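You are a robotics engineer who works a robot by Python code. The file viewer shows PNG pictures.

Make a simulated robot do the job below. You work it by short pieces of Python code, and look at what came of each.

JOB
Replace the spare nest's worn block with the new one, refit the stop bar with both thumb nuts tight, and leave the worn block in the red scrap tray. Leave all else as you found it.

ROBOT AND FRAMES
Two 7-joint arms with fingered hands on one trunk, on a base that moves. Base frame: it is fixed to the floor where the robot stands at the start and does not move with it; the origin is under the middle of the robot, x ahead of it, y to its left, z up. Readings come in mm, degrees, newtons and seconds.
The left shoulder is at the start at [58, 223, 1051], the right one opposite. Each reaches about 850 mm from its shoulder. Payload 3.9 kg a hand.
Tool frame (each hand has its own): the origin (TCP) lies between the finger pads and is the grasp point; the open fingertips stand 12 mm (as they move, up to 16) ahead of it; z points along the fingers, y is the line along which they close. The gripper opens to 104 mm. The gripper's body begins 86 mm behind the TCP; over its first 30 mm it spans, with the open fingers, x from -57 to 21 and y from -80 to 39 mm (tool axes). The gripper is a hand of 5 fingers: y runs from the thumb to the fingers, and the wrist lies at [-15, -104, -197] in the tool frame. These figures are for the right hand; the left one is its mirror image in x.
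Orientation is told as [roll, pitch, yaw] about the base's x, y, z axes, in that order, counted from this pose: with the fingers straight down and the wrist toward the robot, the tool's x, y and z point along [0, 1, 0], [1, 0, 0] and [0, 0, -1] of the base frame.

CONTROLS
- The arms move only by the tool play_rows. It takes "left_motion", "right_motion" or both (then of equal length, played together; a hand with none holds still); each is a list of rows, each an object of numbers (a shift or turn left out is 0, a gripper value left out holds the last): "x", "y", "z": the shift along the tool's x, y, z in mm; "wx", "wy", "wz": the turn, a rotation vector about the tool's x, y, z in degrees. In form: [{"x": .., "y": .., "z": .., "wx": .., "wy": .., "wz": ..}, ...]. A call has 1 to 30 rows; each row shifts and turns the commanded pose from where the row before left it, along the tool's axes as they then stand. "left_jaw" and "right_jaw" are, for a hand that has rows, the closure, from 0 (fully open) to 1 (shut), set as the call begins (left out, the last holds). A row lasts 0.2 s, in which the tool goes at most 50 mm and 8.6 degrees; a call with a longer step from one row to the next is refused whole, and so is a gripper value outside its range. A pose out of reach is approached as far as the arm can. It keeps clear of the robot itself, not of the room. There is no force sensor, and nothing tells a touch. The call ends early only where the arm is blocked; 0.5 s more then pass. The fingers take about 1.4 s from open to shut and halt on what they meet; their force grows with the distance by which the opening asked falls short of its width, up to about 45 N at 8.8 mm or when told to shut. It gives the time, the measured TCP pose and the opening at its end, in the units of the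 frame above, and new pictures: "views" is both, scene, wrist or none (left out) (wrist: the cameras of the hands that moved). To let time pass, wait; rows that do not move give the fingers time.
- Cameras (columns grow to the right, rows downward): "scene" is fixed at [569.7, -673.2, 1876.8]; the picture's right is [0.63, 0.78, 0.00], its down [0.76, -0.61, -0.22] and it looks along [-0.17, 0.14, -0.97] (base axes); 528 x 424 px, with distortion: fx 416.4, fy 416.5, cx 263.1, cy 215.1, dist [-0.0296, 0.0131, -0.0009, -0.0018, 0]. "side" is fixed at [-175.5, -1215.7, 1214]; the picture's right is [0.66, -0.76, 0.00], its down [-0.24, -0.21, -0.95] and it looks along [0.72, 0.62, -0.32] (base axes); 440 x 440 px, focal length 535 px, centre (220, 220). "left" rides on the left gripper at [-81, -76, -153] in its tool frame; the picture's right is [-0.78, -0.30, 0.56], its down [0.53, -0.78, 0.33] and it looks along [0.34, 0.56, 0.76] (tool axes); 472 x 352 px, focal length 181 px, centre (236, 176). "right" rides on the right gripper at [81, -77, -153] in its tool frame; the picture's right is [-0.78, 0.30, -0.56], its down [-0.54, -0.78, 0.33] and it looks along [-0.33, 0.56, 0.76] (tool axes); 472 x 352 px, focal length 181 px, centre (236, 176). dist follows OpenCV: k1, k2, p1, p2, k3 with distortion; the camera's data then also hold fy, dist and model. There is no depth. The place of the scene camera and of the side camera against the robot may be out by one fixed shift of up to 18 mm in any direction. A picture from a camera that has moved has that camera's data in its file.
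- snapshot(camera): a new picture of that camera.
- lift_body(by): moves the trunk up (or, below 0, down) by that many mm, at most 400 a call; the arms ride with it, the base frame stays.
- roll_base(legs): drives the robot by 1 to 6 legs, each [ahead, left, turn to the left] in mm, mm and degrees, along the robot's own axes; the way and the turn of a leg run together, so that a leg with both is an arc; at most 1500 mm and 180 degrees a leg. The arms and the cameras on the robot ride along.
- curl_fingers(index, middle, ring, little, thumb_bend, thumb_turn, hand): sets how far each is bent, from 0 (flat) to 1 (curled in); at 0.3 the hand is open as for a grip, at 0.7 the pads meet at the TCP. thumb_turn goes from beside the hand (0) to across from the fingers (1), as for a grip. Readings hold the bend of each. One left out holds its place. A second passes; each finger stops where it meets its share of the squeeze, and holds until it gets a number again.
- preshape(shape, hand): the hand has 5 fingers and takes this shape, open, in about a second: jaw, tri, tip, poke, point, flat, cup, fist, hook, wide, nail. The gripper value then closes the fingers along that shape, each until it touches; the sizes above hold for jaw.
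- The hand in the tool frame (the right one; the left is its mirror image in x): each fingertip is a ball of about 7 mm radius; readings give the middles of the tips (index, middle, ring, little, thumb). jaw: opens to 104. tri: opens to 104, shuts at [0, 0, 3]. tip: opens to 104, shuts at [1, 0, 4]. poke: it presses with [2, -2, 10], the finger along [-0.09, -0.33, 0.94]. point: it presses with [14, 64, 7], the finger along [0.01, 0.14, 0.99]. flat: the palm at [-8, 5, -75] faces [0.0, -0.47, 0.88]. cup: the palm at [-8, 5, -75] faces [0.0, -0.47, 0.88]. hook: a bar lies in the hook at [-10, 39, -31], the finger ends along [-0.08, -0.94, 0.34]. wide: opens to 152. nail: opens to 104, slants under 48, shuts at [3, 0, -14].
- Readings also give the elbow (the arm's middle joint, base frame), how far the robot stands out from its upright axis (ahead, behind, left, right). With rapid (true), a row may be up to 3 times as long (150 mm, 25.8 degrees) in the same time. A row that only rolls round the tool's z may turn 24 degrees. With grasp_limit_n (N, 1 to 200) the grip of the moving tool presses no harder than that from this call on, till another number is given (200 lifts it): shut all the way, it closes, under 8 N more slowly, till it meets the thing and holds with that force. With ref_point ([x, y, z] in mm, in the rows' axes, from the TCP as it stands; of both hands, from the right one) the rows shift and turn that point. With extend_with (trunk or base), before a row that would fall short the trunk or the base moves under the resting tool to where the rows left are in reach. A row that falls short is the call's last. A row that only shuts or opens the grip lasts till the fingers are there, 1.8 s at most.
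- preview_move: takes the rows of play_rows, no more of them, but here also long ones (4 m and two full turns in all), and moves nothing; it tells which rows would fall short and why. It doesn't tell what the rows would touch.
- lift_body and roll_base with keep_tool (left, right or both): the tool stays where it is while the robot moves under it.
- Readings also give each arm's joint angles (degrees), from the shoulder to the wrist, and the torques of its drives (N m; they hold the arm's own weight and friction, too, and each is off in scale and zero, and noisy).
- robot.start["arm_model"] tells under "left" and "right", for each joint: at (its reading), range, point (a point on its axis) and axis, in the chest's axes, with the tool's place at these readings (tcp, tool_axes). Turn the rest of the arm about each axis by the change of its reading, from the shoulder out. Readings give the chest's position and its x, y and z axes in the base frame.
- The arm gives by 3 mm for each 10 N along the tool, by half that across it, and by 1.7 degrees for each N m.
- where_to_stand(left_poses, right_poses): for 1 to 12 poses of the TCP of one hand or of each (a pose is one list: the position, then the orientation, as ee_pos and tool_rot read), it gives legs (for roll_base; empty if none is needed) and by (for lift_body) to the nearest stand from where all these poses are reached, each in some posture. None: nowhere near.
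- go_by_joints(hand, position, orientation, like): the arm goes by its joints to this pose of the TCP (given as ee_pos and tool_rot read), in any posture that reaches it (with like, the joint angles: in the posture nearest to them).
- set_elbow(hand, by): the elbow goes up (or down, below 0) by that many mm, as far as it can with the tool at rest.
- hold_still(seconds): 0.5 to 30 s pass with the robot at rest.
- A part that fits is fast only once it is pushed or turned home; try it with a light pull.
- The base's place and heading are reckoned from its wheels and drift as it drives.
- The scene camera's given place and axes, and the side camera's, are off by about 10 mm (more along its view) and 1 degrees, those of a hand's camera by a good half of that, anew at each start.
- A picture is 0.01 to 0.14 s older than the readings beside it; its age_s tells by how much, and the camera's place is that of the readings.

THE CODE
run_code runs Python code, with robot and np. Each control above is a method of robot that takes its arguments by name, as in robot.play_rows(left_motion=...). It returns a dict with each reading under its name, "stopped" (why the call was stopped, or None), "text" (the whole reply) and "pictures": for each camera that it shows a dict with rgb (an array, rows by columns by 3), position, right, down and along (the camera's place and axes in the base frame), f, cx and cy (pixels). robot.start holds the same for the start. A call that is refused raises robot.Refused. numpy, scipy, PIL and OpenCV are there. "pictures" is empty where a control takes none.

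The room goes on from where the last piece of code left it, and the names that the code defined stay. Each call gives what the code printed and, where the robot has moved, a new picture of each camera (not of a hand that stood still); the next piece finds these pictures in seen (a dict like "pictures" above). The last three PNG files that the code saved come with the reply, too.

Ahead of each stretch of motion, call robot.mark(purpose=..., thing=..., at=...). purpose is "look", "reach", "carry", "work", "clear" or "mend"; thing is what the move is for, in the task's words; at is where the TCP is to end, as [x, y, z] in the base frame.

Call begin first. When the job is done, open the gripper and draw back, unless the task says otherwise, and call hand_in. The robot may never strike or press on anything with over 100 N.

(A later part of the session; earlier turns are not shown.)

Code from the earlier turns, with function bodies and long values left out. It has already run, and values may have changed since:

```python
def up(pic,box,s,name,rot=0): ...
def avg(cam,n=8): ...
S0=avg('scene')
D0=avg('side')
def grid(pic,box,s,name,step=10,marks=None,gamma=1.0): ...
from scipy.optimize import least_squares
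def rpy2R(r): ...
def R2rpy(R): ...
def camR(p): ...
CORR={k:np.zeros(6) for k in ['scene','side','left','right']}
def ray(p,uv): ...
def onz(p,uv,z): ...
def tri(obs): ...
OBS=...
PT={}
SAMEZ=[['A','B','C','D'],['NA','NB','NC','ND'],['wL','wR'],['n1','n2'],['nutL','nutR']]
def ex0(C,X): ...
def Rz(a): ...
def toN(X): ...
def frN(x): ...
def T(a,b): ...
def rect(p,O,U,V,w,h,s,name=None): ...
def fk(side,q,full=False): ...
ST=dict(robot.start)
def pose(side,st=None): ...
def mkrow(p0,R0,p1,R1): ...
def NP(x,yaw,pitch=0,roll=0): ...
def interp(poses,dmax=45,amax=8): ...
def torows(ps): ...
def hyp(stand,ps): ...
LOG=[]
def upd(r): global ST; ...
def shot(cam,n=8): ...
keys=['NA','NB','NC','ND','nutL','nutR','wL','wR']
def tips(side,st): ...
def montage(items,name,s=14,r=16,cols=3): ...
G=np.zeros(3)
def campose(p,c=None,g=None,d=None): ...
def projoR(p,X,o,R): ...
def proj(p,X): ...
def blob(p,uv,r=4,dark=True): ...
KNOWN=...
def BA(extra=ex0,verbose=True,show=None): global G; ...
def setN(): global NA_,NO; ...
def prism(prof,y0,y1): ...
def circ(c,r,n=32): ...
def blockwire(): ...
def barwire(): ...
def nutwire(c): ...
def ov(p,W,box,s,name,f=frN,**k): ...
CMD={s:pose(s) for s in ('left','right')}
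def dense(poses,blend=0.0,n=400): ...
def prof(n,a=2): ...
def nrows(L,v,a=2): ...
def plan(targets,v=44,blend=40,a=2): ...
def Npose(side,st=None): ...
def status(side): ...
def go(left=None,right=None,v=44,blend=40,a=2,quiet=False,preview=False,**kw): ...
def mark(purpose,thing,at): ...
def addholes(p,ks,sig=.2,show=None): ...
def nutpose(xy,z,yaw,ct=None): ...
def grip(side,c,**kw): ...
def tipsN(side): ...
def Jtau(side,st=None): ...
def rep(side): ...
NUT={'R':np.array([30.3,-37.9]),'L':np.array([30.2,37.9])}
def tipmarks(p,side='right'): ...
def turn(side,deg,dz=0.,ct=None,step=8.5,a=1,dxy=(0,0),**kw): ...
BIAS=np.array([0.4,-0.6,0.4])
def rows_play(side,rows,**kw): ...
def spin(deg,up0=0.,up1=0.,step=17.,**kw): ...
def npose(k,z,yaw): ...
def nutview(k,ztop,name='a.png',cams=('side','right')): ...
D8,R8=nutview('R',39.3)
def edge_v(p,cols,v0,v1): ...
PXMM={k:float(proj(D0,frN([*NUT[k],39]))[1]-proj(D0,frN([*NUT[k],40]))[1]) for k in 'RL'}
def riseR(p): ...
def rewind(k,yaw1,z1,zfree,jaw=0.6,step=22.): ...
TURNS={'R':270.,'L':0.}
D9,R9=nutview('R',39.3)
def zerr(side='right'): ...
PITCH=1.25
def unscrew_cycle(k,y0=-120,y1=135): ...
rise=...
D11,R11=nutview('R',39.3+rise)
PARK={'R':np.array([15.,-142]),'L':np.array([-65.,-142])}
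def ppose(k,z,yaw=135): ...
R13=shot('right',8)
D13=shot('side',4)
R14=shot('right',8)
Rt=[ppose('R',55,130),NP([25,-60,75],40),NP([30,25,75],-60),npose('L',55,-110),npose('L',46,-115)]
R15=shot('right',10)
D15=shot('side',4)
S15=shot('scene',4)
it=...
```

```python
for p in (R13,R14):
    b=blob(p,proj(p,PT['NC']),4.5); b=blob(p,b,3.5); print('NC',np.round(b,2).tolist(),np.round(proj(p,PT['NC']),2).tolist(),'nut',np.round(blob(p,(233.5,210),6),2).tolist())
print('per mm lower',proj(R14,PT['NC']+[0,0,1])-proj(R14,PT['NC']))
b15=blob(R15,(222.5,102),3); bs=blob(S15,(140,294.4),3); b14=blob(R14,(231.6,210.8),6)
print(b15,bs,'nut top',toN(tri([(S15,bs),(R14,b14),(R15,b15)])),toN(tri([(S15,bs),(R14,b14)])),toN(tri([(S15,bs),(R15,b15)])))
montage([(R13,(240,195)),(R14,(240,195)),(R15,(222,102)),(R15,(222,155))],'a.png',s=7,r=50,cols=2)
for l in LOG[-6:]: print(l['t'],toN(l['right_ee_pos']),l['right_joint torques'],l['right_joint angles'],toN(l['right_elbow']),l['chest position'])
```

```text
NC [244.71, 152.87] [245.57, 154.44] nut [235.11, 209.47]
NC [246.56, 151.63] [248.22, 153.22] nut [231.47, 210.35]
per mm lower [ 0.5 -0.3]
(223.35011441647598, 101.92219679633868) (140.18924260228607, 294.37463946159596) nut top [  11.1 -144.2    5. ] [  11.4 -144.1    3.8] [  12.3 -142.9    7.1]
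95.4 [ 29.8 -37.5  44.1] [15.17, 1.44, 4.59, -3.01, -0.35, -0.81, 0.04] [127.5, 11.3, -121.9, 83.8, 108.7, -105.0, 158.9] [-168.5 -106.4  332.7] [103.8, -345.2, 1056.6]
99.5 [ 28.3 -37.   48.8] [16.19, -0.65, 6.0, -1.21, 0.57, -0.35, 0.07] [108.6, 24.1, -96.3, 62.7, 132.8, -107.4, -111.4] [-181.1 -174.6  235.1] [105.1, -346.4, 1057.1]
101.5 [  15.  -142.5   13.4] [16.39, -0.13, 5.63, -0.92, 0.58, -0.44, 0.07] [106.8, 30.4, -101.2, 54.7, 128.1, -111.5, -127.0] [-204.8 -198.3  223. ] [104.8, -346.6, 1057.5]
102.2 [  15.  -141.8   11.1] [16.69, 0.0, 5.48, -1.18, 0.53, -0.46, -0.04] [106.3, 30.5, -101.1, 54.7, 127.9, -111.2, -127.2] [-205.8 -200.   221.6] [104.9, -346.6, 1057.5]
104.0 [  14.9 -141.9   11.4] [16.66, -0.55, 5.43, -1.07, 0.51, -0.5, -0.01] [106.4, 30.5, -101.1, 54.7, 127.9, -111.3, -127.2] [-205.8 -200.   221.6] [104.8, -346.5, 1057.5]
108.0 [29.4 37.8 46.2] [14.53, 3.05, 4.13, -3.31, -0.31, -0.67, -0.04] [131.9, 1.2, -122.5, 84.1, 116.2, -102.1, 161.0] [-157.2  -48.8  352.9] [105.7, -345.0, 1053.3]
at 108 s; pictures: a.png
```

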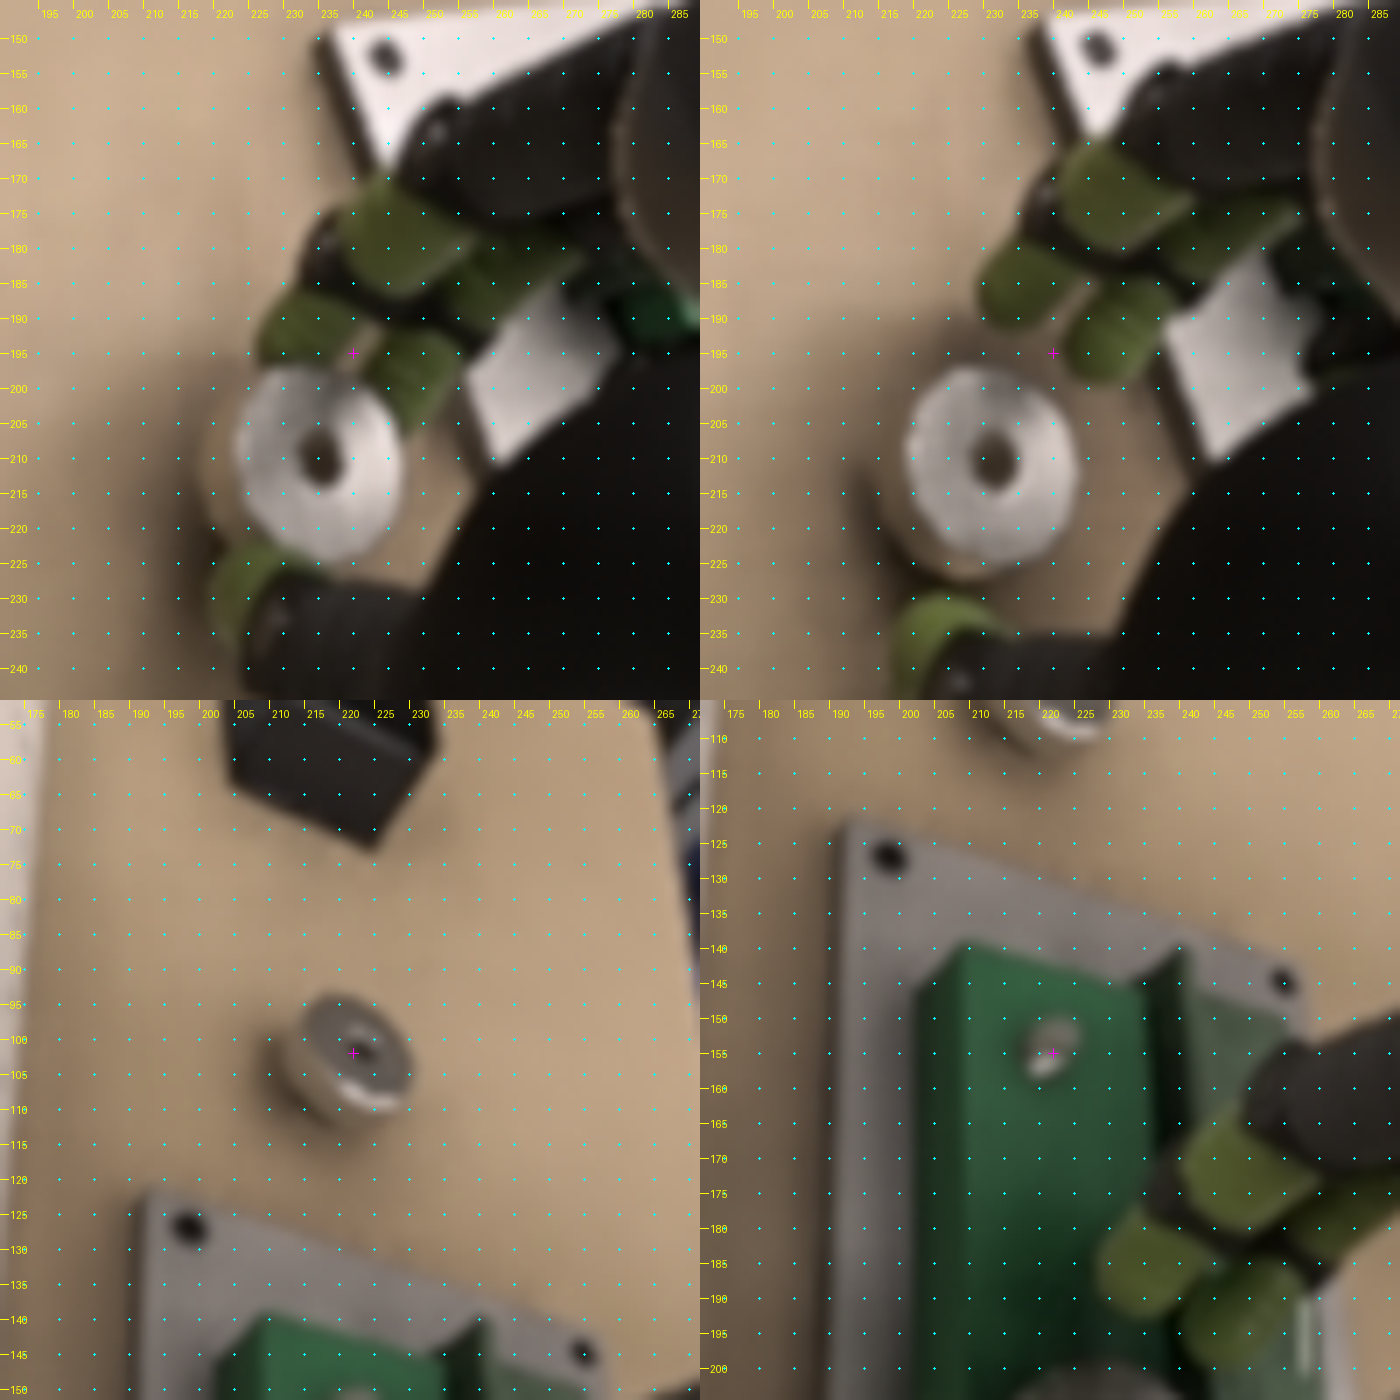

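```python
import inspect
SIGD=[.6,.15]
def BA(extra=ex0,verbose=True,show=None):
    global G
    cams=list(CORR); names=list(OBS)
    for k in names:
        if k not in PT: PT[k]=tri([o[:2] for o in OBS[k]])
    pics={}
    for k in names:
        for o in OBS[k]: pics.setdefault(id(o[0]),[o[0],[]])[1].append((k,o[1],o[2] if len(o)>2 else .3))
    for o in KNOWN: pics.setdefault(id(o[0]),[o[0],[]])
    hp=[v[0] for v in pics.values() if v[0]['cam'] in('left','right')]
    n0=30+3*len(names)
    x0=np.concatenate([CORR[c] for c in cams]+[np.zeros(3),G]+[PT[k] for k in names]+[p.get('d',np.zeros(6)) for p in hp])
    def unpack(x):
        return {c:x[6*i:6*i+6] for i,c in enumerate(cams)},x[24:27],x[27:30],{k:x[30+3*i:33+3*i] for i,k in enumerate(names)},{id(p):x[n0+6*i:n0+6*i+6] for i,p in enumerate(hp)}
    lev={id(p):pose(p['cam'],p['st'])[0]-np.array(p['position']) for p in hp}
    def res(x):
        C,sh,g,X,Dd=unpack(x); r=[]; cp={}
        for i,(p,l) in pics.items():
            cp[i]=campose(p,C[p['cam']],g,Dd.get(i))
            if l: r+=list(((projoR(p,np.array([X[a[0]] for a in l]),*cp[i])-np.array([a[1] for a in l]))/np.array([a[2] for a in l])[:,None]).ravel())
        for p,uv,Xk,s,pre in KNOWN:
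            if pre: Xk=Rz(g[2])@Xk+[g[0],g[1],0]
            r+=list((projoR(p,Xk,*(cp[id(p)] if p['cam'] in('scene','side') else campose(p,C[p['cam']],g,np.zeros(6))))-uv)/(s*1.5))
        for c,p in (('scene',S0),('side',D0)):
            r+=list((C[c][:3]-p['_R'].T@sh)/np.array([7,7,10]))+list(C[c][3:]/0.7)
        r+=list(sh/10)+list(g/[6,6,.6])
        for c in ('left','right'): r+=list(C[c][:3]/np.array([3.5,3.5,5]))+list(C[c][3:]/0.4)
        for i,d in Dd.items(): r+=list((d[:3]+np.cross(np.radians(d[3:]),lev[i]))/SIGD[0])+list(d[3:]/SIGD[1])
        for gz in SAMEZ:
            for k in gz[1:]: r.append((X[k][2]-X[gz[0]][2])/0.2)
        if extra: r+=extra(C,X)
        return np.array(r)
    s=least_squares(res,x0,loss='soft_l1',f_scale=2,max_nfev=12)
    C,sh,G,X,Dd=unpack(s.x); CORR.update(C); PT.update(X)
    for p in hp: p['d']=Dd[id(p)]
    sd=np.sqrt(np.diag(np.linalg.pinv(s.jac.T@s.jac)))
    if verbose:
        print('cost',s.cost,'G',np.round(G,2).tolist())
        for i,c in enumerate(cams): print(c,C[c][:3],np.round(C[c][3:],2).tolist(),sd[6*i:6*i+3])
        for i,k in enumerate(names):
            if show is None or k in show: print(k,X[k],'sd',sd[30+3*i:33+3*i],'res',[round(float(np.linalg.norm(proj(o[0],X[k])-o[1])),1) for o in OBS[k]])
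        print('d',[np.round(p['d'],2).tolist() for p in hp][-6:])
def ex0(C,X): return [(X['A'][2]-X['NA'][2])/1.0,(np.linalg.norm(X['NA']-X['NC'])-172)/.3,(np.linalg.norm(X['NB']-X['ND'])-172)/.3]
for p,ks in ((R8,['NA','NC','ND']),(R9,['NA','NC','ND']),(R11,['NC','ND']),(R15,['NB','ND','NC'])): addholes(p,ks)
for p in (R13,R14): OBS['NC'].append((p,blob(p,blob(p,proj(p,PT['NC']),4.5),3.5),.2))
OBS['parkR']=[(S15,bs,.3),(R14,b14,.4),(R15,b15,.4)]
OBS['nutL'].append((R15,(230.7,212.5),.4))
BA(ex0,show=keys+['parkR']); setN(); print('parkR',toN(PT['parkR']))
W=prism([(7,7),(7,22),(46,22),(46,0),(18,0),(18,7)],-58,58)+[circ([30.2,-38,z],4) for z in (22,29)]+prism([(-60,0),(60,0),(60,-8),(-60,-8)],-95,95)+blockwire()[:8]
ov(D15,W,(205,240,275,325),14,'a.png'); ov(R15,W+[circ(toN(PT['parkR']),15),circ(toN(PT['parkR'])*[1,1,0]+[0,0,-8],9)],(180,88,270,180),13,'b.png')
```

```text
NA [-1.33, -0.92]
NC [-2.5, -0.88]
ND [-1.7, -0.53]
NA [-1.43, -0.81]
NC [-3.29, -1.01]
ND [-2.62, 0.02]
NC [-0.99, -1.77]
ND [-0.85, -1.75]
NB [1.19, 0.11]
ND [0.87, 0.29]
NC [0.7, 0.25]
cost 41.13645441576086 G [2.18, 4.04, -0.53]
scene [-9.7 -6.8 21.2] [0.73, 0.24, 0.82] [3.4 4.6 1.3]
side [-15.6   7.9  -4.3] [-0.15, 0.52, 0.5] [1.5 1.3 1.9]
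left [-1.9  2.9 -4.1] [-0.33, 0.15, -0.12] [1.  1.  0.9]
right [-0.2 -2.5  2.1] [-0.34, 0.03, -0.28] [0.6 0.6 0.5]
NA [ 352.6 -625.6  860.1] sd [0.4 0.3 0.6] res [0.1, 0.3, 0.1, 0.0, 0.1, 0.0]
NC [ 294.7 -787.6  860.1] sd [0.3 0.3 0.6] res [0.0, 0.3, 0.2, 0.0, 0.1, 0.1, 0.1, 0.1, 0.0, 0.0, 0.1, 0.1]
NB [ 448.6 -660.   860. ] sd [0.3 0.3 0.6] res [0.1, 0.0, 0.2, 0.0, 0.0, 0.1, 0.0, 0.1]
ND [ 390.8 -821.7  860.1] sd [0.3 0.3 0.6] res [0.1, 0.1, 0.0, 0.1, 0.1, 0.1, 0.1, 0.1, 0.0]
nutL [ 413.  -698.   899.2] sd [0.4 0.3 0.6] res [0.2, 0.3, 0.2, 0.3, 0.2, 0.2]
nutR [ 387.7 -769.5  899.2] sd [0.4 0.3 0.6] res [0.2, 0.3, 0.3, 0.2, 0.2, 0.1]
wL [ 372.5 -676.1  877. ] sd [0.5 0.4 0.6] res [0.2, 0.0, 0.3, 0.1]
wR [ 347.6 -746.6  877. ] sd [0.5 0.4 0.7] res [0.1, 0.1, 0.1]
parkR [ 334.9 -863.3  866. ] sd [0.5 0.5 0.9] res [0.3, 0.1, 0.2]
d [[0.16, -0.58, -0.08, -0.02, -0.0, -0.01], [0.57, -0.94, -0.1, -0.02, -0.01, 0.04], [0.16, -0.2, -0.25, -0.03, -0.02, -0.0], [0.64, 0.1, 0.18, 0.02, 0.0, -0.04], [-1.17, 0.41, -0.06, 0.01, 0.04, 0.11], [0.28, -0.01, 0.03, 0.0, -0.01, -0.03]]
NO [ 371.6 -723.7  860.1] NA -19.66 {'NA': [-51.0, 86.0, 0.0], 'NB': [51.0, 85.9, -0.1], 'NC': [-51.0, -86.0, 0.0], 'ND': [51.0, -85.9, 0.0], 'nutL': [30.3, 38.1, 39.1], 'nutR': [30.5, -37.8, 39.1], 'wL': [-15.3, 45.1, 17.0], 'wR': [-15.0, -29.6, 17.0], 'n1': [185.0, 675.4, 5.5], 'n2': [260.1, 674.7, 5.5]}
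parkR [  12.4 -143.8    6. ]
at 108 s; pictures: a.png, b.png
```

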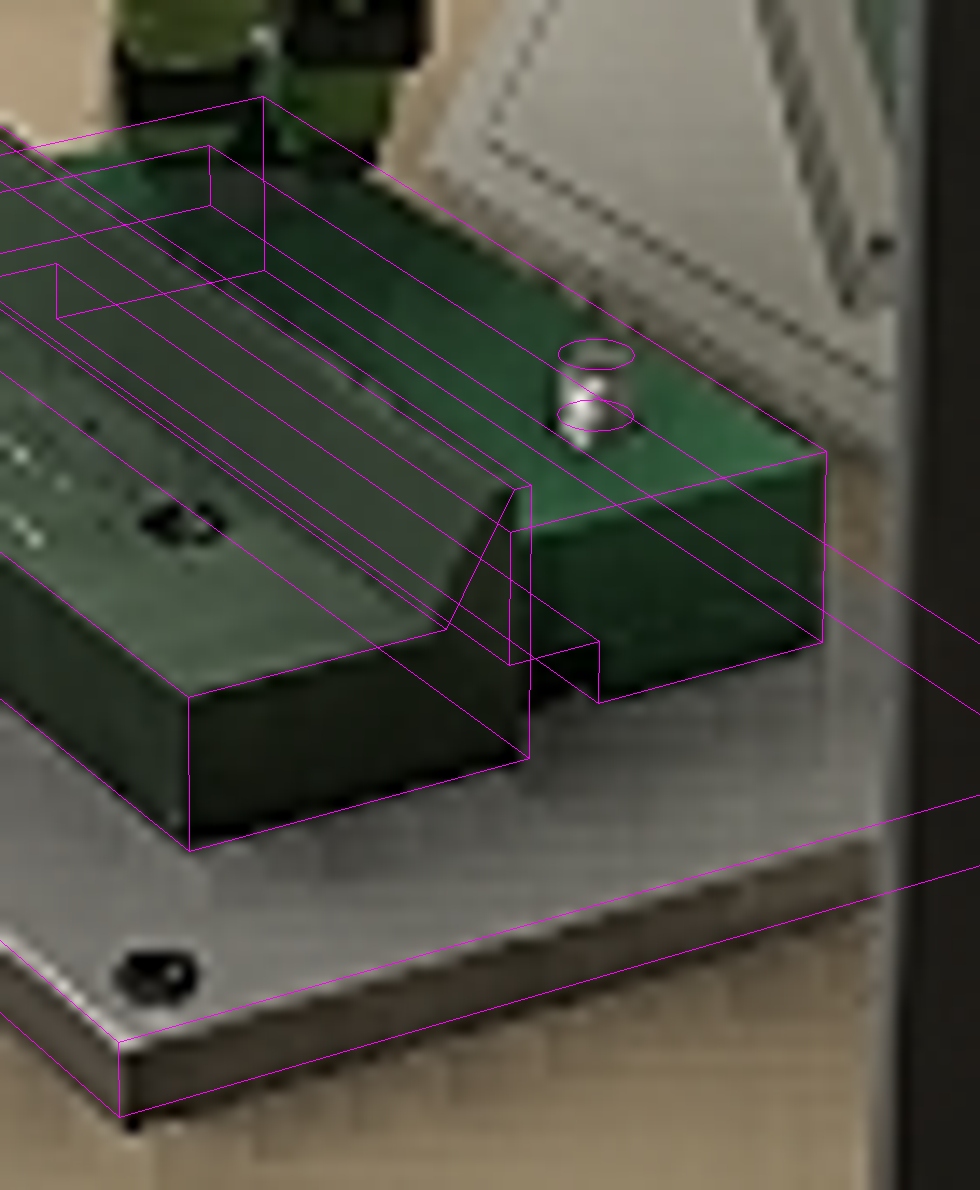

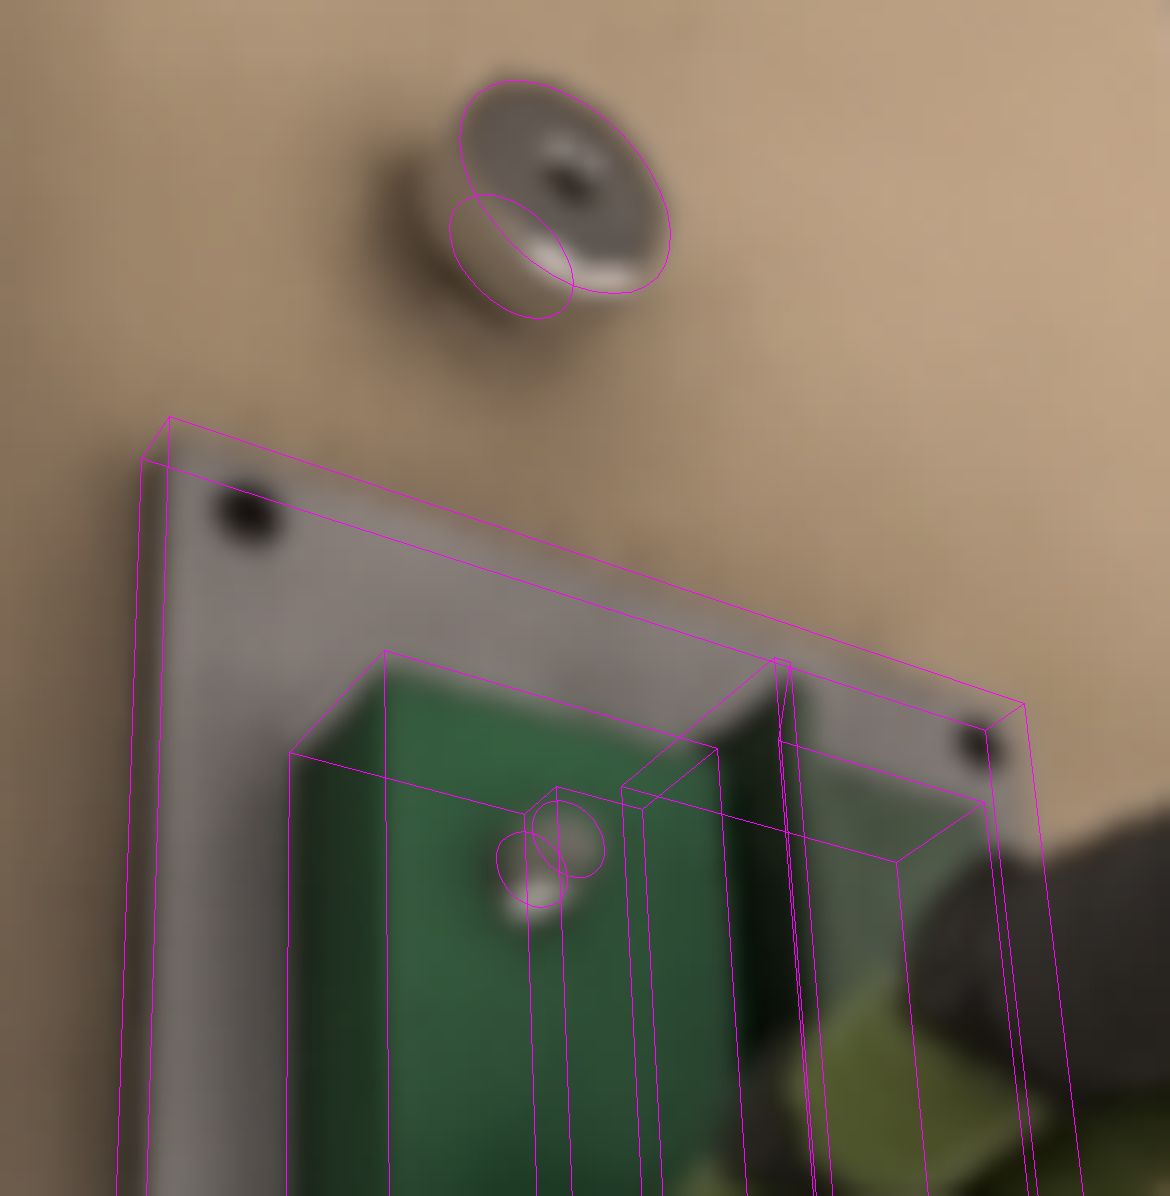

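```python
NUT={'R':np.array([30.3,-37.9]),'L':np.array([30.3,38.0])}; BIAS=np.array([.7,-.7,0]); ZT=-12
print([np.round(np.array(blob(S15,o[1],3))-o[1],2).tolist() for k in ('NC','ND') for o in OBS[k] if o[0] is S0])
mark('reach','left thumb nut',npose('L',37.3,-115)[0])
go(right=[npose('L',37.3,-115)],v=6,a=1)
grip('right',1.0,grasp_limit_n=30); rep('right')
mark('work','left thumb nut',npose('L',37.3,-45)[0])
turn('right',70,0.2); rep('right'); TURNS['L']=70
D16,R16=nutview('L',39.1)
r=robot.preview_move(right_motion=[dict(wz=-19)]*10); print(r['text'][:200])
```

```text
[[0.0, 0.01], [0.0, 0.01]]
right t 108.7 N [31.8 37.6 37.6] rpy [-0.1, -0.1, -115.24] err [0.76, 0.28, 0.34] [-0.05, 0.13, -0.24] w 39.9
right t 110.3 N [30.4 37.8 36.9] rpy [-0.1, 0.0, -115.24] err [-0.6, 0.54, -0.36] [0.04, 0.09, -0.24] w 18.9
  tips [[10.4, 15.3, 4.1], [-10.7, 16.9, 3.6], [0.2, -19.2, 2.9]] 
  N [[33.3, 19.6, 32.8], [13.5, 27.1, 33.4], [38.8, 55.1, 34.0]] 
  tq [15.19, 2.3, 4.95, -3.17, -0.09, -0.7, 0.0] q [130.8, 1.0, -122.9, 84.3, 115.4, -101.2, 161.4]
right t 112.8 N [30.  37.9 37.4] rpy [-0.1, 0.1, -44.94] err [-0.95, 0.62, -0.06] [-0.0, 0.14, 0.06] w 17.2
  tips [[10.2, 14.5, 4.6], [-9.4, 16.3, 3.7], [1.5, -19.7, 2.3]] 
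  N [[47.5, 34.9, 32.8], [34.9, 19.8, 33.7], [17.2, 52.9, 35.2]] 
  tq [13.48, 0.58, 5.13, -2.36, -0.66, -0.43, 0.02] q [132.5, 18.5, -117.6, 114.3, 78.5, -79.4, 118.1]
every row is in reach
right fingertips at the last pose, as now bent (base frame): [[396.0, -691.0, 893.0], [411.0, -679.0, 894.0], [437.0, -687.0, 963.0], [447.0, -681.0, 969.0], [423.0, -714.0, 895.
at 113 s; pictures: scene, right, side, a.png
```

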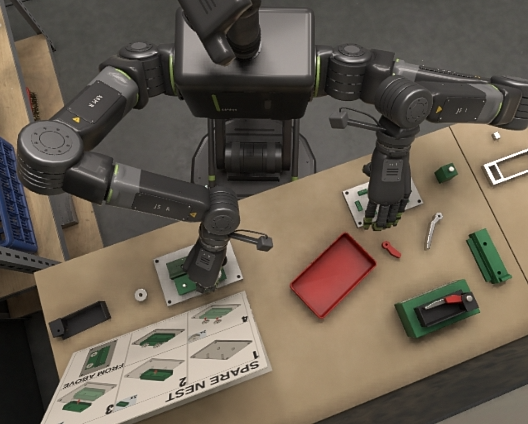

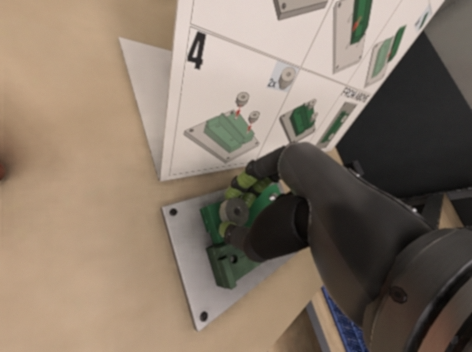

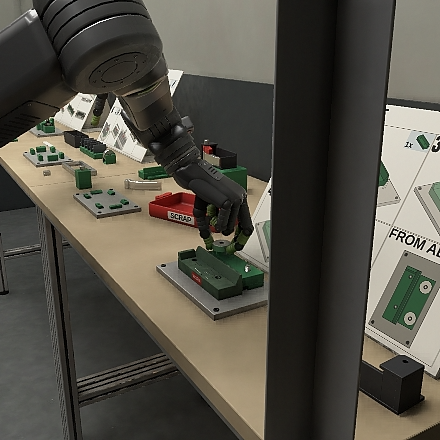

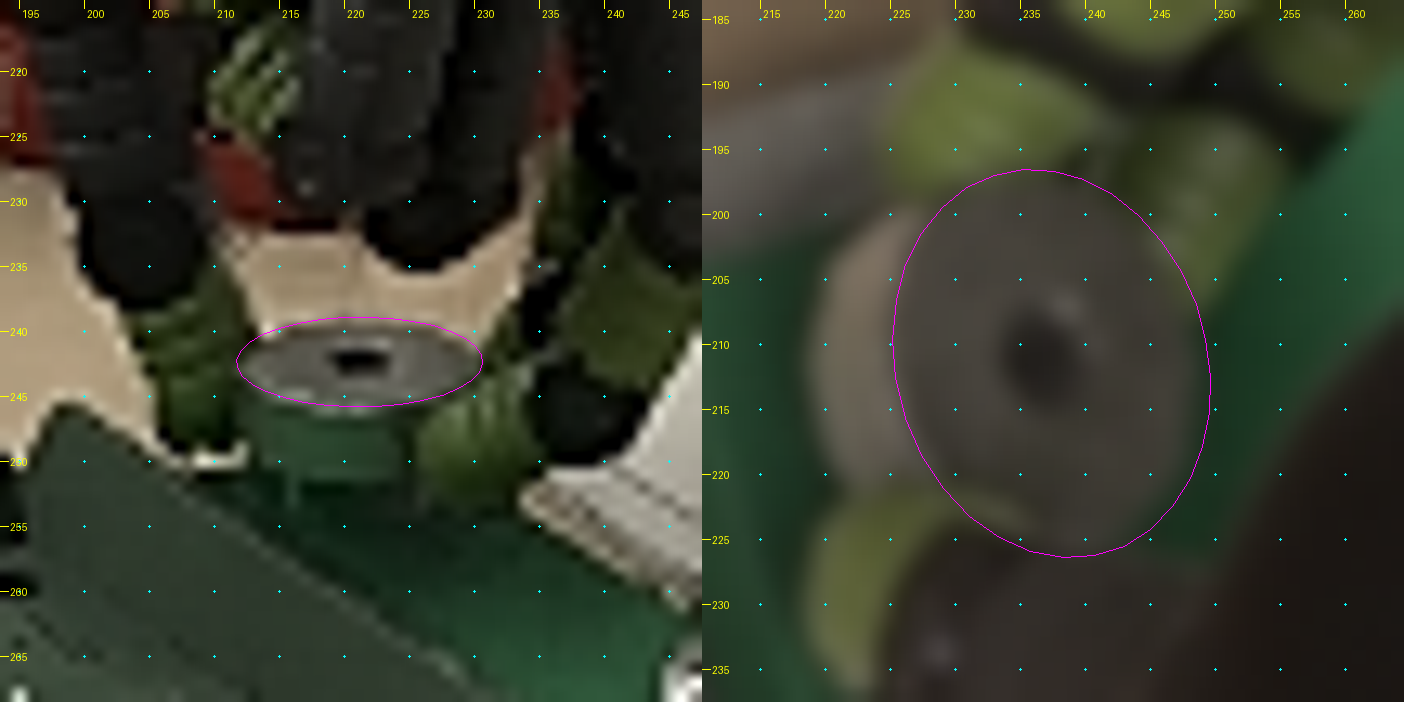

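```python
def riseL(p): return (edge_v(D0,(219,224),235,243)-edge_v(p,(219,224),228,243))/PXMM['L']
go(right=[npose('L',40.6,-45)],right_jaw=0.66,v=1.7,quiet=True)
grip('right',1.0,grasp_limit_n=12)
spin(187,0.3,0.5,step=16); TURNS['L']+=187; rep('right')
def unscrew_cycle(k,y0=-120,y1=142,pull=0.):
    rise=TURNS[k]/360*PITCH
    z=max(40.6,39.1+rise-1.5)
    rewind(k,y0,z,max(45,z+1))
    grip('right',1.0,grasp_limit_n=12)
    spin(y1-y0,0.5,0.6+pull,step=17); TURNS[k]+=y1-y0
for i in range(2):
    unscrew_cycle('L')
    Dn=shot('side',2); print('>>',TURNS,'rise',round(riseL(Dn),2),'expected',round(TURNS['L']/360*PITCH,2),ST['right_joint angles'])
    if ST['right_width']<16 or ST['stopped']: break
D17,R17=nutview('L',39.1+TURNS['L']/360*PITCH); rep('right')
```

```text
right t 114.9 N [29.3 38.1 40.3] rpy [-0.1, -0.1, -45.04] err [-1.74, 0.76, -0.26] [-0.14, 0.0, -0.04] w 25.1
right t 118.1 N [30.5 39.8 42. ] rpy [-0.3, -0.9, 141.76] err [-0.55, 2.47, 0.64] [0.79, 0.52, -0.25] w 21.7
  tips [[9.5, 18.1, 2.7], [-8.8, 16.4, 4.1], [0.0, -20.1, 3.0]] 
  N [[10.3, 43.5, 39.6], [23.0, 56.9, 38.2], [46.2, 27.4, 38.7]] 
  tq [16.57, -0.09, 6.12, -0.32, 1.09, -1.14, 0.1] q [106.4, 17.1, -93.0, 66.2, 132.0, -105.3, -108.4]
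right t 122.5 N [31.1 38.6 40.9] rpy [-0.1, -0.0, -120.44] err [0.08, 1.31, 0.34] [0.05, 0.09, -0.44] w 42.9
right t 123.9 N [30.1 37.5 38.4] rpy [-0.1, 0.0, -120.24] err [-0.91, 0.21, -2.16] [0.05, 0.09, -0.24] w 23.1
right t 127.8 N [30.9 39.2 41.7] rpy [-0.2, -0.2, 141.66] err [-0.12, 1.87, 0.04] [0.28, 0.03, -0.34] w 22.7
>> {'R': 1995.0, 'L': 519} rise 1.61 expected 1.8 [106.9, 17.4, -93.5, 66.8, 132.0, -104.8, -108.1]
right t 132.5 N [31.4 39.2 41.7] rpy [-0.1, -0.2, -120.44] err [0.41, 1.85, 1.14] [-0.12, 0.19, -0.44] w 41.7
right t 134.1 N [31.  38.4 40.9] rpy [0.0, -0.1, -120.24] err [-0.04, 1.05, 0.34] [-0.09, 0.05, -0.24] w 20.0
right t 137.9 N [29.1 37.7 41. ] rpy [-0.2, -0.2, 141.86] err [-1.93, 0.38, -0.66] [0.28, 0.03, -0.14] w 20.1
>> {'R': 1995.0, 'L': 781} rise 0.25 expected 2.71 [107.1, 17.4, -93.6, 66.7, 132.1, -104.9, -108.4]
  tips [[8.4, 15.3, 4.1], [-8.7, 17.1, 3.5], [0.5, -20.4, 2.9]] 
  N [[11.9, 40.5, 37.0], [21.0, 55.1, 37.6], [44.8, 24.7, 38.1]] 
  tq [17.35, -0.54, 6.52, -1.39, 0.39, 0.53, -0.17] q [107.1, 17.4, -93.6, 66.7, 132.1, -104.9, -108.4]
at 138 s; pictures: scene, right, side, a.png
```

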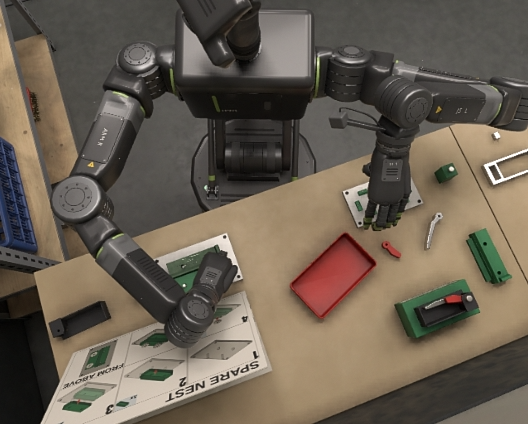

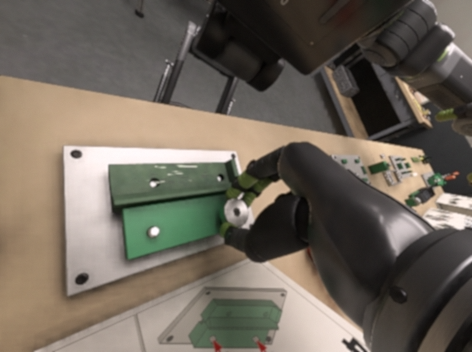

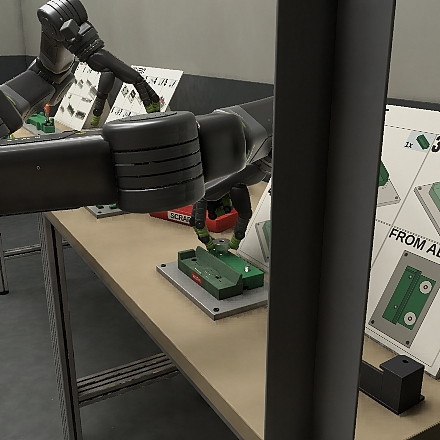

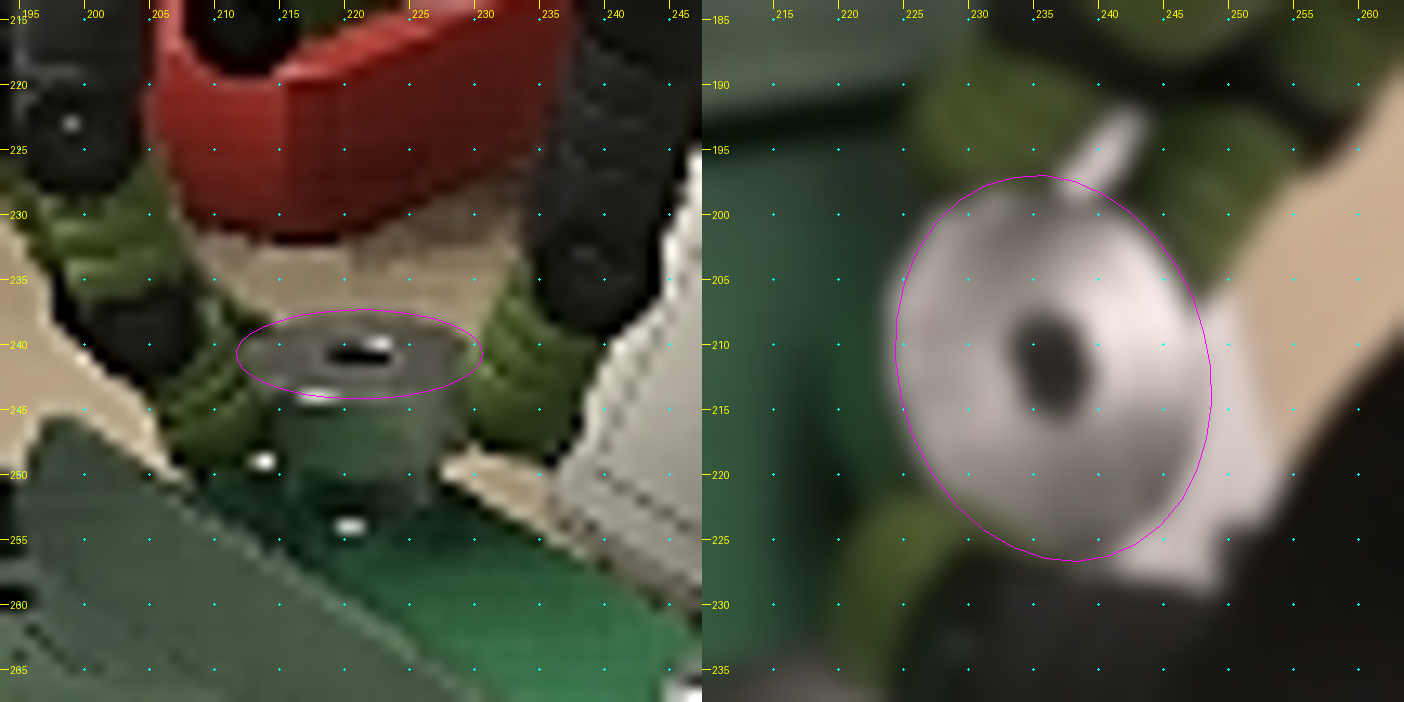

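```python
def riseL(p): return (edge_v(D0,(216,219),235,242)-edge_v(p,(216,219),227,242))/PXMM['L']
def riseL(p):
    g=p['rgb'].astype(float)[:,219:224]; rb=(g[...,0]-g[...,2]).mean(1); g0=D0['rgb'].astype(float)[:,219:224]; rb0=(g0[...,0]-g0[...,2]).mean(1)
    def e(a):
        top=a[233:236].mean(); 
        for v in range(234,243):
            if a[v]<.62*top: return v-(.62*top-a[v])/(a[v-1]-a[v])
    return (e(rb0)-e(rb))/PXMM['L']
print(riseL(D17))
for i in range(4):
    unscrew_cycle('L',pull=3.2 if i==3 else 0)
    print('>>',TURNS,'expected',round(TURNS['L']/360*PITCH,2),ST['right_joint torques'])
    if ST['right_width']<16 or ST['stopped']: break
D18,R18=nutview('L',39.1+TURNS['L']/360*PITCH); rep('right')
```

```text
3.0087058836007663
right t 142.7 N [30.9 38.3 41.6] rpy [0.0, -0.2, -120.34] err [-0.14, 1.02, 1.04] [-0.17, 0.1, -0.34] w 41.4
right t 144.2 N [31.5 38.2 39.4] rpy [-0.1, -0.1, -120.04] err [0.53, 0.94, -1.16] [-0.04, 0.14, -0.04] w 20.6
right t 148.1 N [30.3 40.  41.9] rpy [-0.3, -0.6, 141.86] err [-0.74, 2.72, 0.24] [0.61, 0.29, -0.14] w 20.8
>> {'R': 1995.0, 'L': 1043} expected 3.62 [16.8, 0.97, 5.92, -1.2, 0.29, -0.76, 0.02]
right t 153.0 N [31.  37.9 42.4] rpy [0.1, -0.2, -120.04] err [-0.0, 0.64, 1.22] [-0.22, 0.01, -0.04] w 42.2
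right t 154.4 N [31.  39.4 41.6] rpy [0.0, -0.1, -120.04] err [-0.0, 2.13, 0.42] [-0.09, 0.05, -0.04] w 24.2
right t 158.3 N [30.  38.9 43.4] rpy [-0.3, -0.3, 141.76] err [-0.97, 1.57, 1.12] [0.42, 0.05, -0.24] w 21.3
>> {'R': 1995.0, 'L': 1305} expected 4.53 [16.87, 0.19, 5.54, -1.1, 0.45, -0.56, 0.1]
right t 162.9 N [29.7 38.8 43.2] rpy [-0.2, -0.1, -120.24] err [-1.25, 1.47, 1.11] [0.01, 0.22, -0.24] w 42.3
right t 164.6 N [29.4 38.5 40.9] rpy [-0.1, 0.0, -120.04] err [-1.6, 1.24, -1.19] [0.05, 0.09, -0.04] w 22.7
right t 168.6 N [31.1 38.4 43.8] rpy [-0.1, -0.6, 141.66] err [0.05, 1.09, 0.61] [0.45, 0.41, -0.34] w 21.6
>> {'R': 1995.0, 'L': 1567} expected 5.44 [15.67, 1.05, 5.32, -1.54, 0.14, -0.69, 0.0]
right t 173.3 N [30.2 38.6 44.2] rpy [0.0, 0.0, -120.44] err [-0.78, 1.32, 1.2] [0.0, 0.0, -0.44] w 42.2
right t 174.6 N [30.  38.6 44.1] rpy [0.0, 0.0, -120.24] err [-0.96, 1.26, 1.1] [0.0, 0.0, -0.24] w 23.3
right t 178.6 N [30.  38.3 47. ] rpy [-0.3, -0.3, 142.06] err [-0.99, 1.03, -0.3] [0.42, 0.05, 0.06] w 21.1
>> {'R': 1995.0, 'L': 1829} expected 6.35 [16.12, -0.19, 6.09, -1.34, 0.66, -0.38, -0.01]
  tips [[9.6, 16.8, 4.1], [-8.4, 18.6, 4.2], [-1.2, -19.7, 2.8]] 
  N [[10.9, 41.1, 43.0], [20.5, 56.4, 43.0], [46.3, 27.2, 44.1]] 
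  tq [16.12, -0.19, 6.09, -1.34, 0.66, -0.38, -0.01] q [107.2, 17.4, -92.6, 66.8, 132.0, -105.7, -107.9]
at 179 s; pictures: scene, right, side, a.png
```

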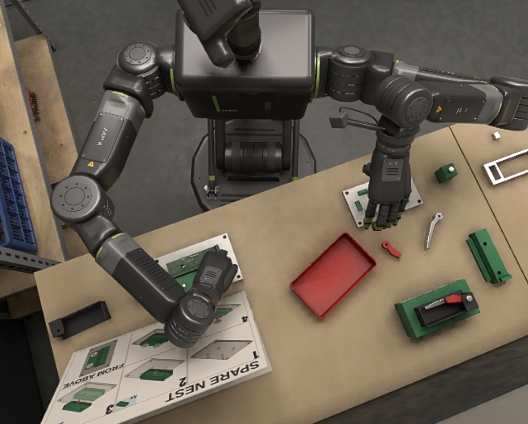

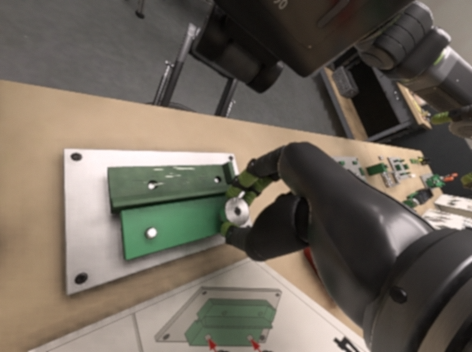

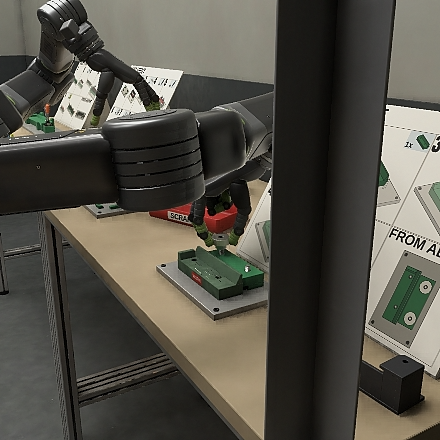

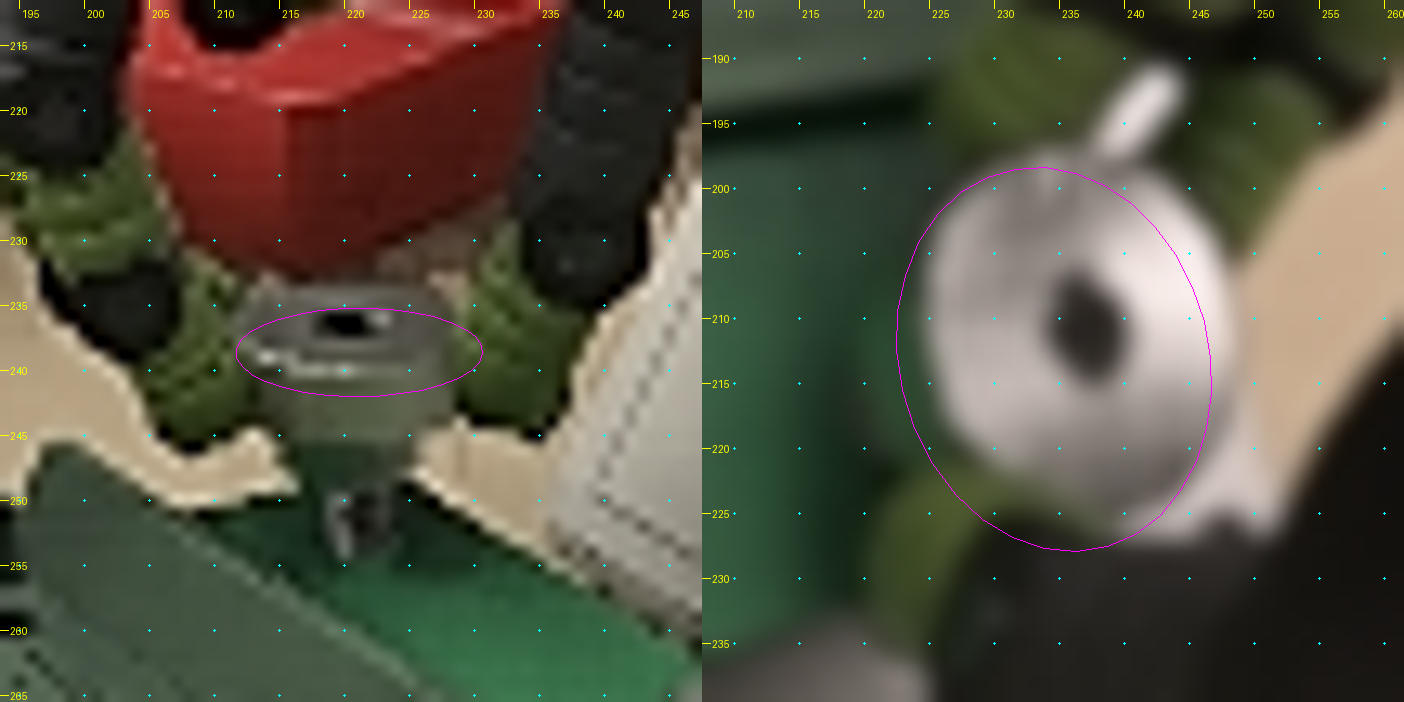

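```python
Lfree=R18
PARK['L']=np.array([-62.,-143])
mark('carry','left thumb nut',ppose('L',3.6)[0])
go(right=[npose('L',75,140),ppose('L',60),ppose('L',12)],v=40,blend=22)
go(right=[ppose('L',3.6)],v=5,a=1)
R19=shot('right',8)
mark('clear','left thumb nut',ppose('L',60)[0])
grip('right',0.6); R20=shot('right',8); D20=shot('side',3)
print(blob(R19,(236,210),6),blob(R20,(236,210),6))
montage([(R19,(236,210)),(R20,(236,210))],'a.png',s=10,r=35,cols=2)
```

```text
right t 181.7 N [ -62.8 -143.8   11. ] rpy [0.2, -0.3, 134.76] err [-1.53, -0.11, -0.96] [0.07, 0.35, -0.24] w 21.1
right t 182.5 N [ -62.4 -143.1    4.3] rpy [0.1, -0.2, 134.76] err [-1.13, 0.56, 0.74] [0.07, 0.21, -0.24] w 22.2
right t 184.3 N [ -62.2 -143.9    2.7] rpy [0.1, -0.3, 134.76] err [-0.87, -0.19, -0.86] [0.14, 0.28, -0.24] w 42.4
(237.12055701949438, 210.68869433621623) (238.38011061419994, 210.69237079573423)
at 184 s; pictures: scene, right, side, a.png
```

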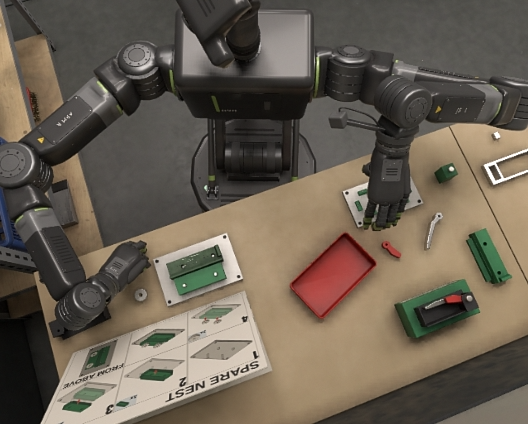

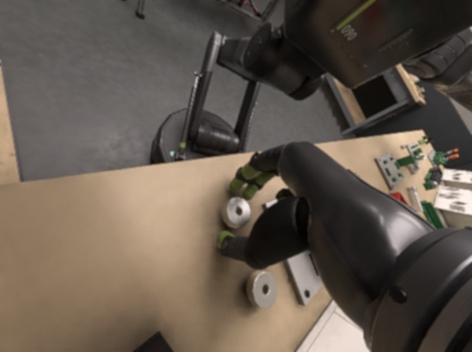

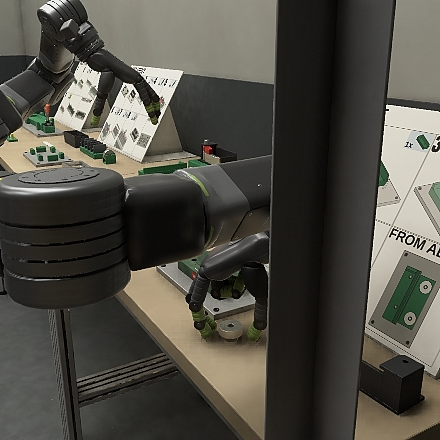

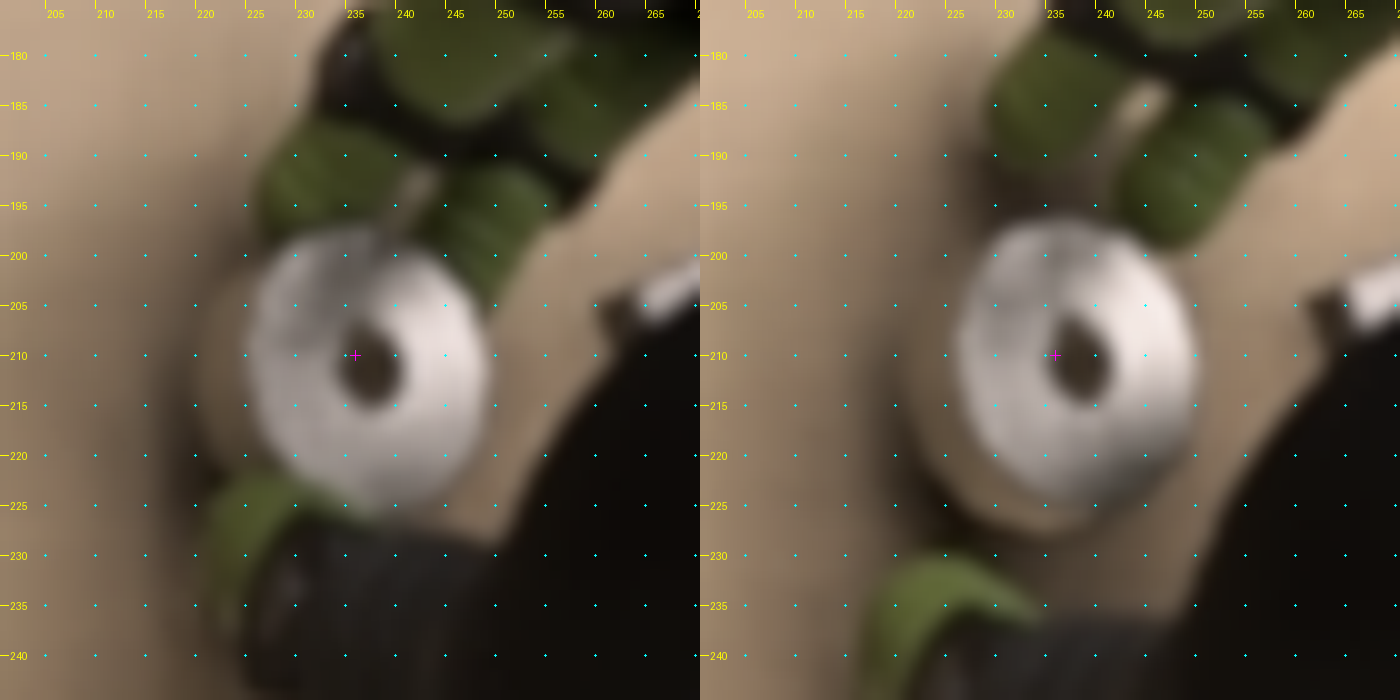

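```python
mark('reach','stop bar',frN([29,0,16]))
go(right=[ppose('L',60),NP([15,-25,85],95)],v=42,blend=30)
r=upd(robot.preshape(shape='wide',hand='right')); print(ST['right_fingertips'],ST['right_width'])
go(right=[NP([29.5,-0.7,48],90)],v=25,right_jaw=0.11); print(ST['right_fingertips'],tipsN('right'))
R21=shot('right',10);D21=shot('side',4);S21=shot('scene',4)
def barwire(): return prism([(7,7),(7,20.5),(46,20.5),(46,-.7),(18,-.7),(18,7)],-57.5,57.5)
ov(R21,barwire(),(130,120,330,320),6,'a.png'); grid(D21,(160,170,280,310),9,'b.png',marks=[proj(D21,x) for x in tips('right',ST)])
```

```text
right t 187.1 N [ 15.2 -23.6  85.8] rpy [-0.0, 0.1, 95.06] err [0.17, 1.43, 0.84] [-0.1, -0.01, 0.06] w 42.4
[[5.5, 81.9, -13.3], [-11.6, 81.1, -11.2], [-26.8, 74.7, -12.1], [-46.9, 70.3, -30.2], [-1.3, -83.1, -14.4]] 151.1
right t 189.0 N [28.2  2.1 47. ] rpy [0.2, 0.2, 89.76] err [-1.31, 2.81, -0.96] [-0.2, 0.2, -0.24] w 139.9
[[5.4, 73.3, -6.6], [-11.1, 74.1, -6.1], [-27.5, 75.0, -10.5], [-42.7, 69.4, -28.3], [-0.7, -74.6, -8.0]] [[ 23.1  75.5  53.4]
 [ 39.6  76.2  52.8]
 [ 56.   77.   57.2]
 [ 71.3  71.4  75. ]
 [ 28.6 -72.5  55.3]]
at 189 s; pictures: scene, right, side, a.png, b.png
```

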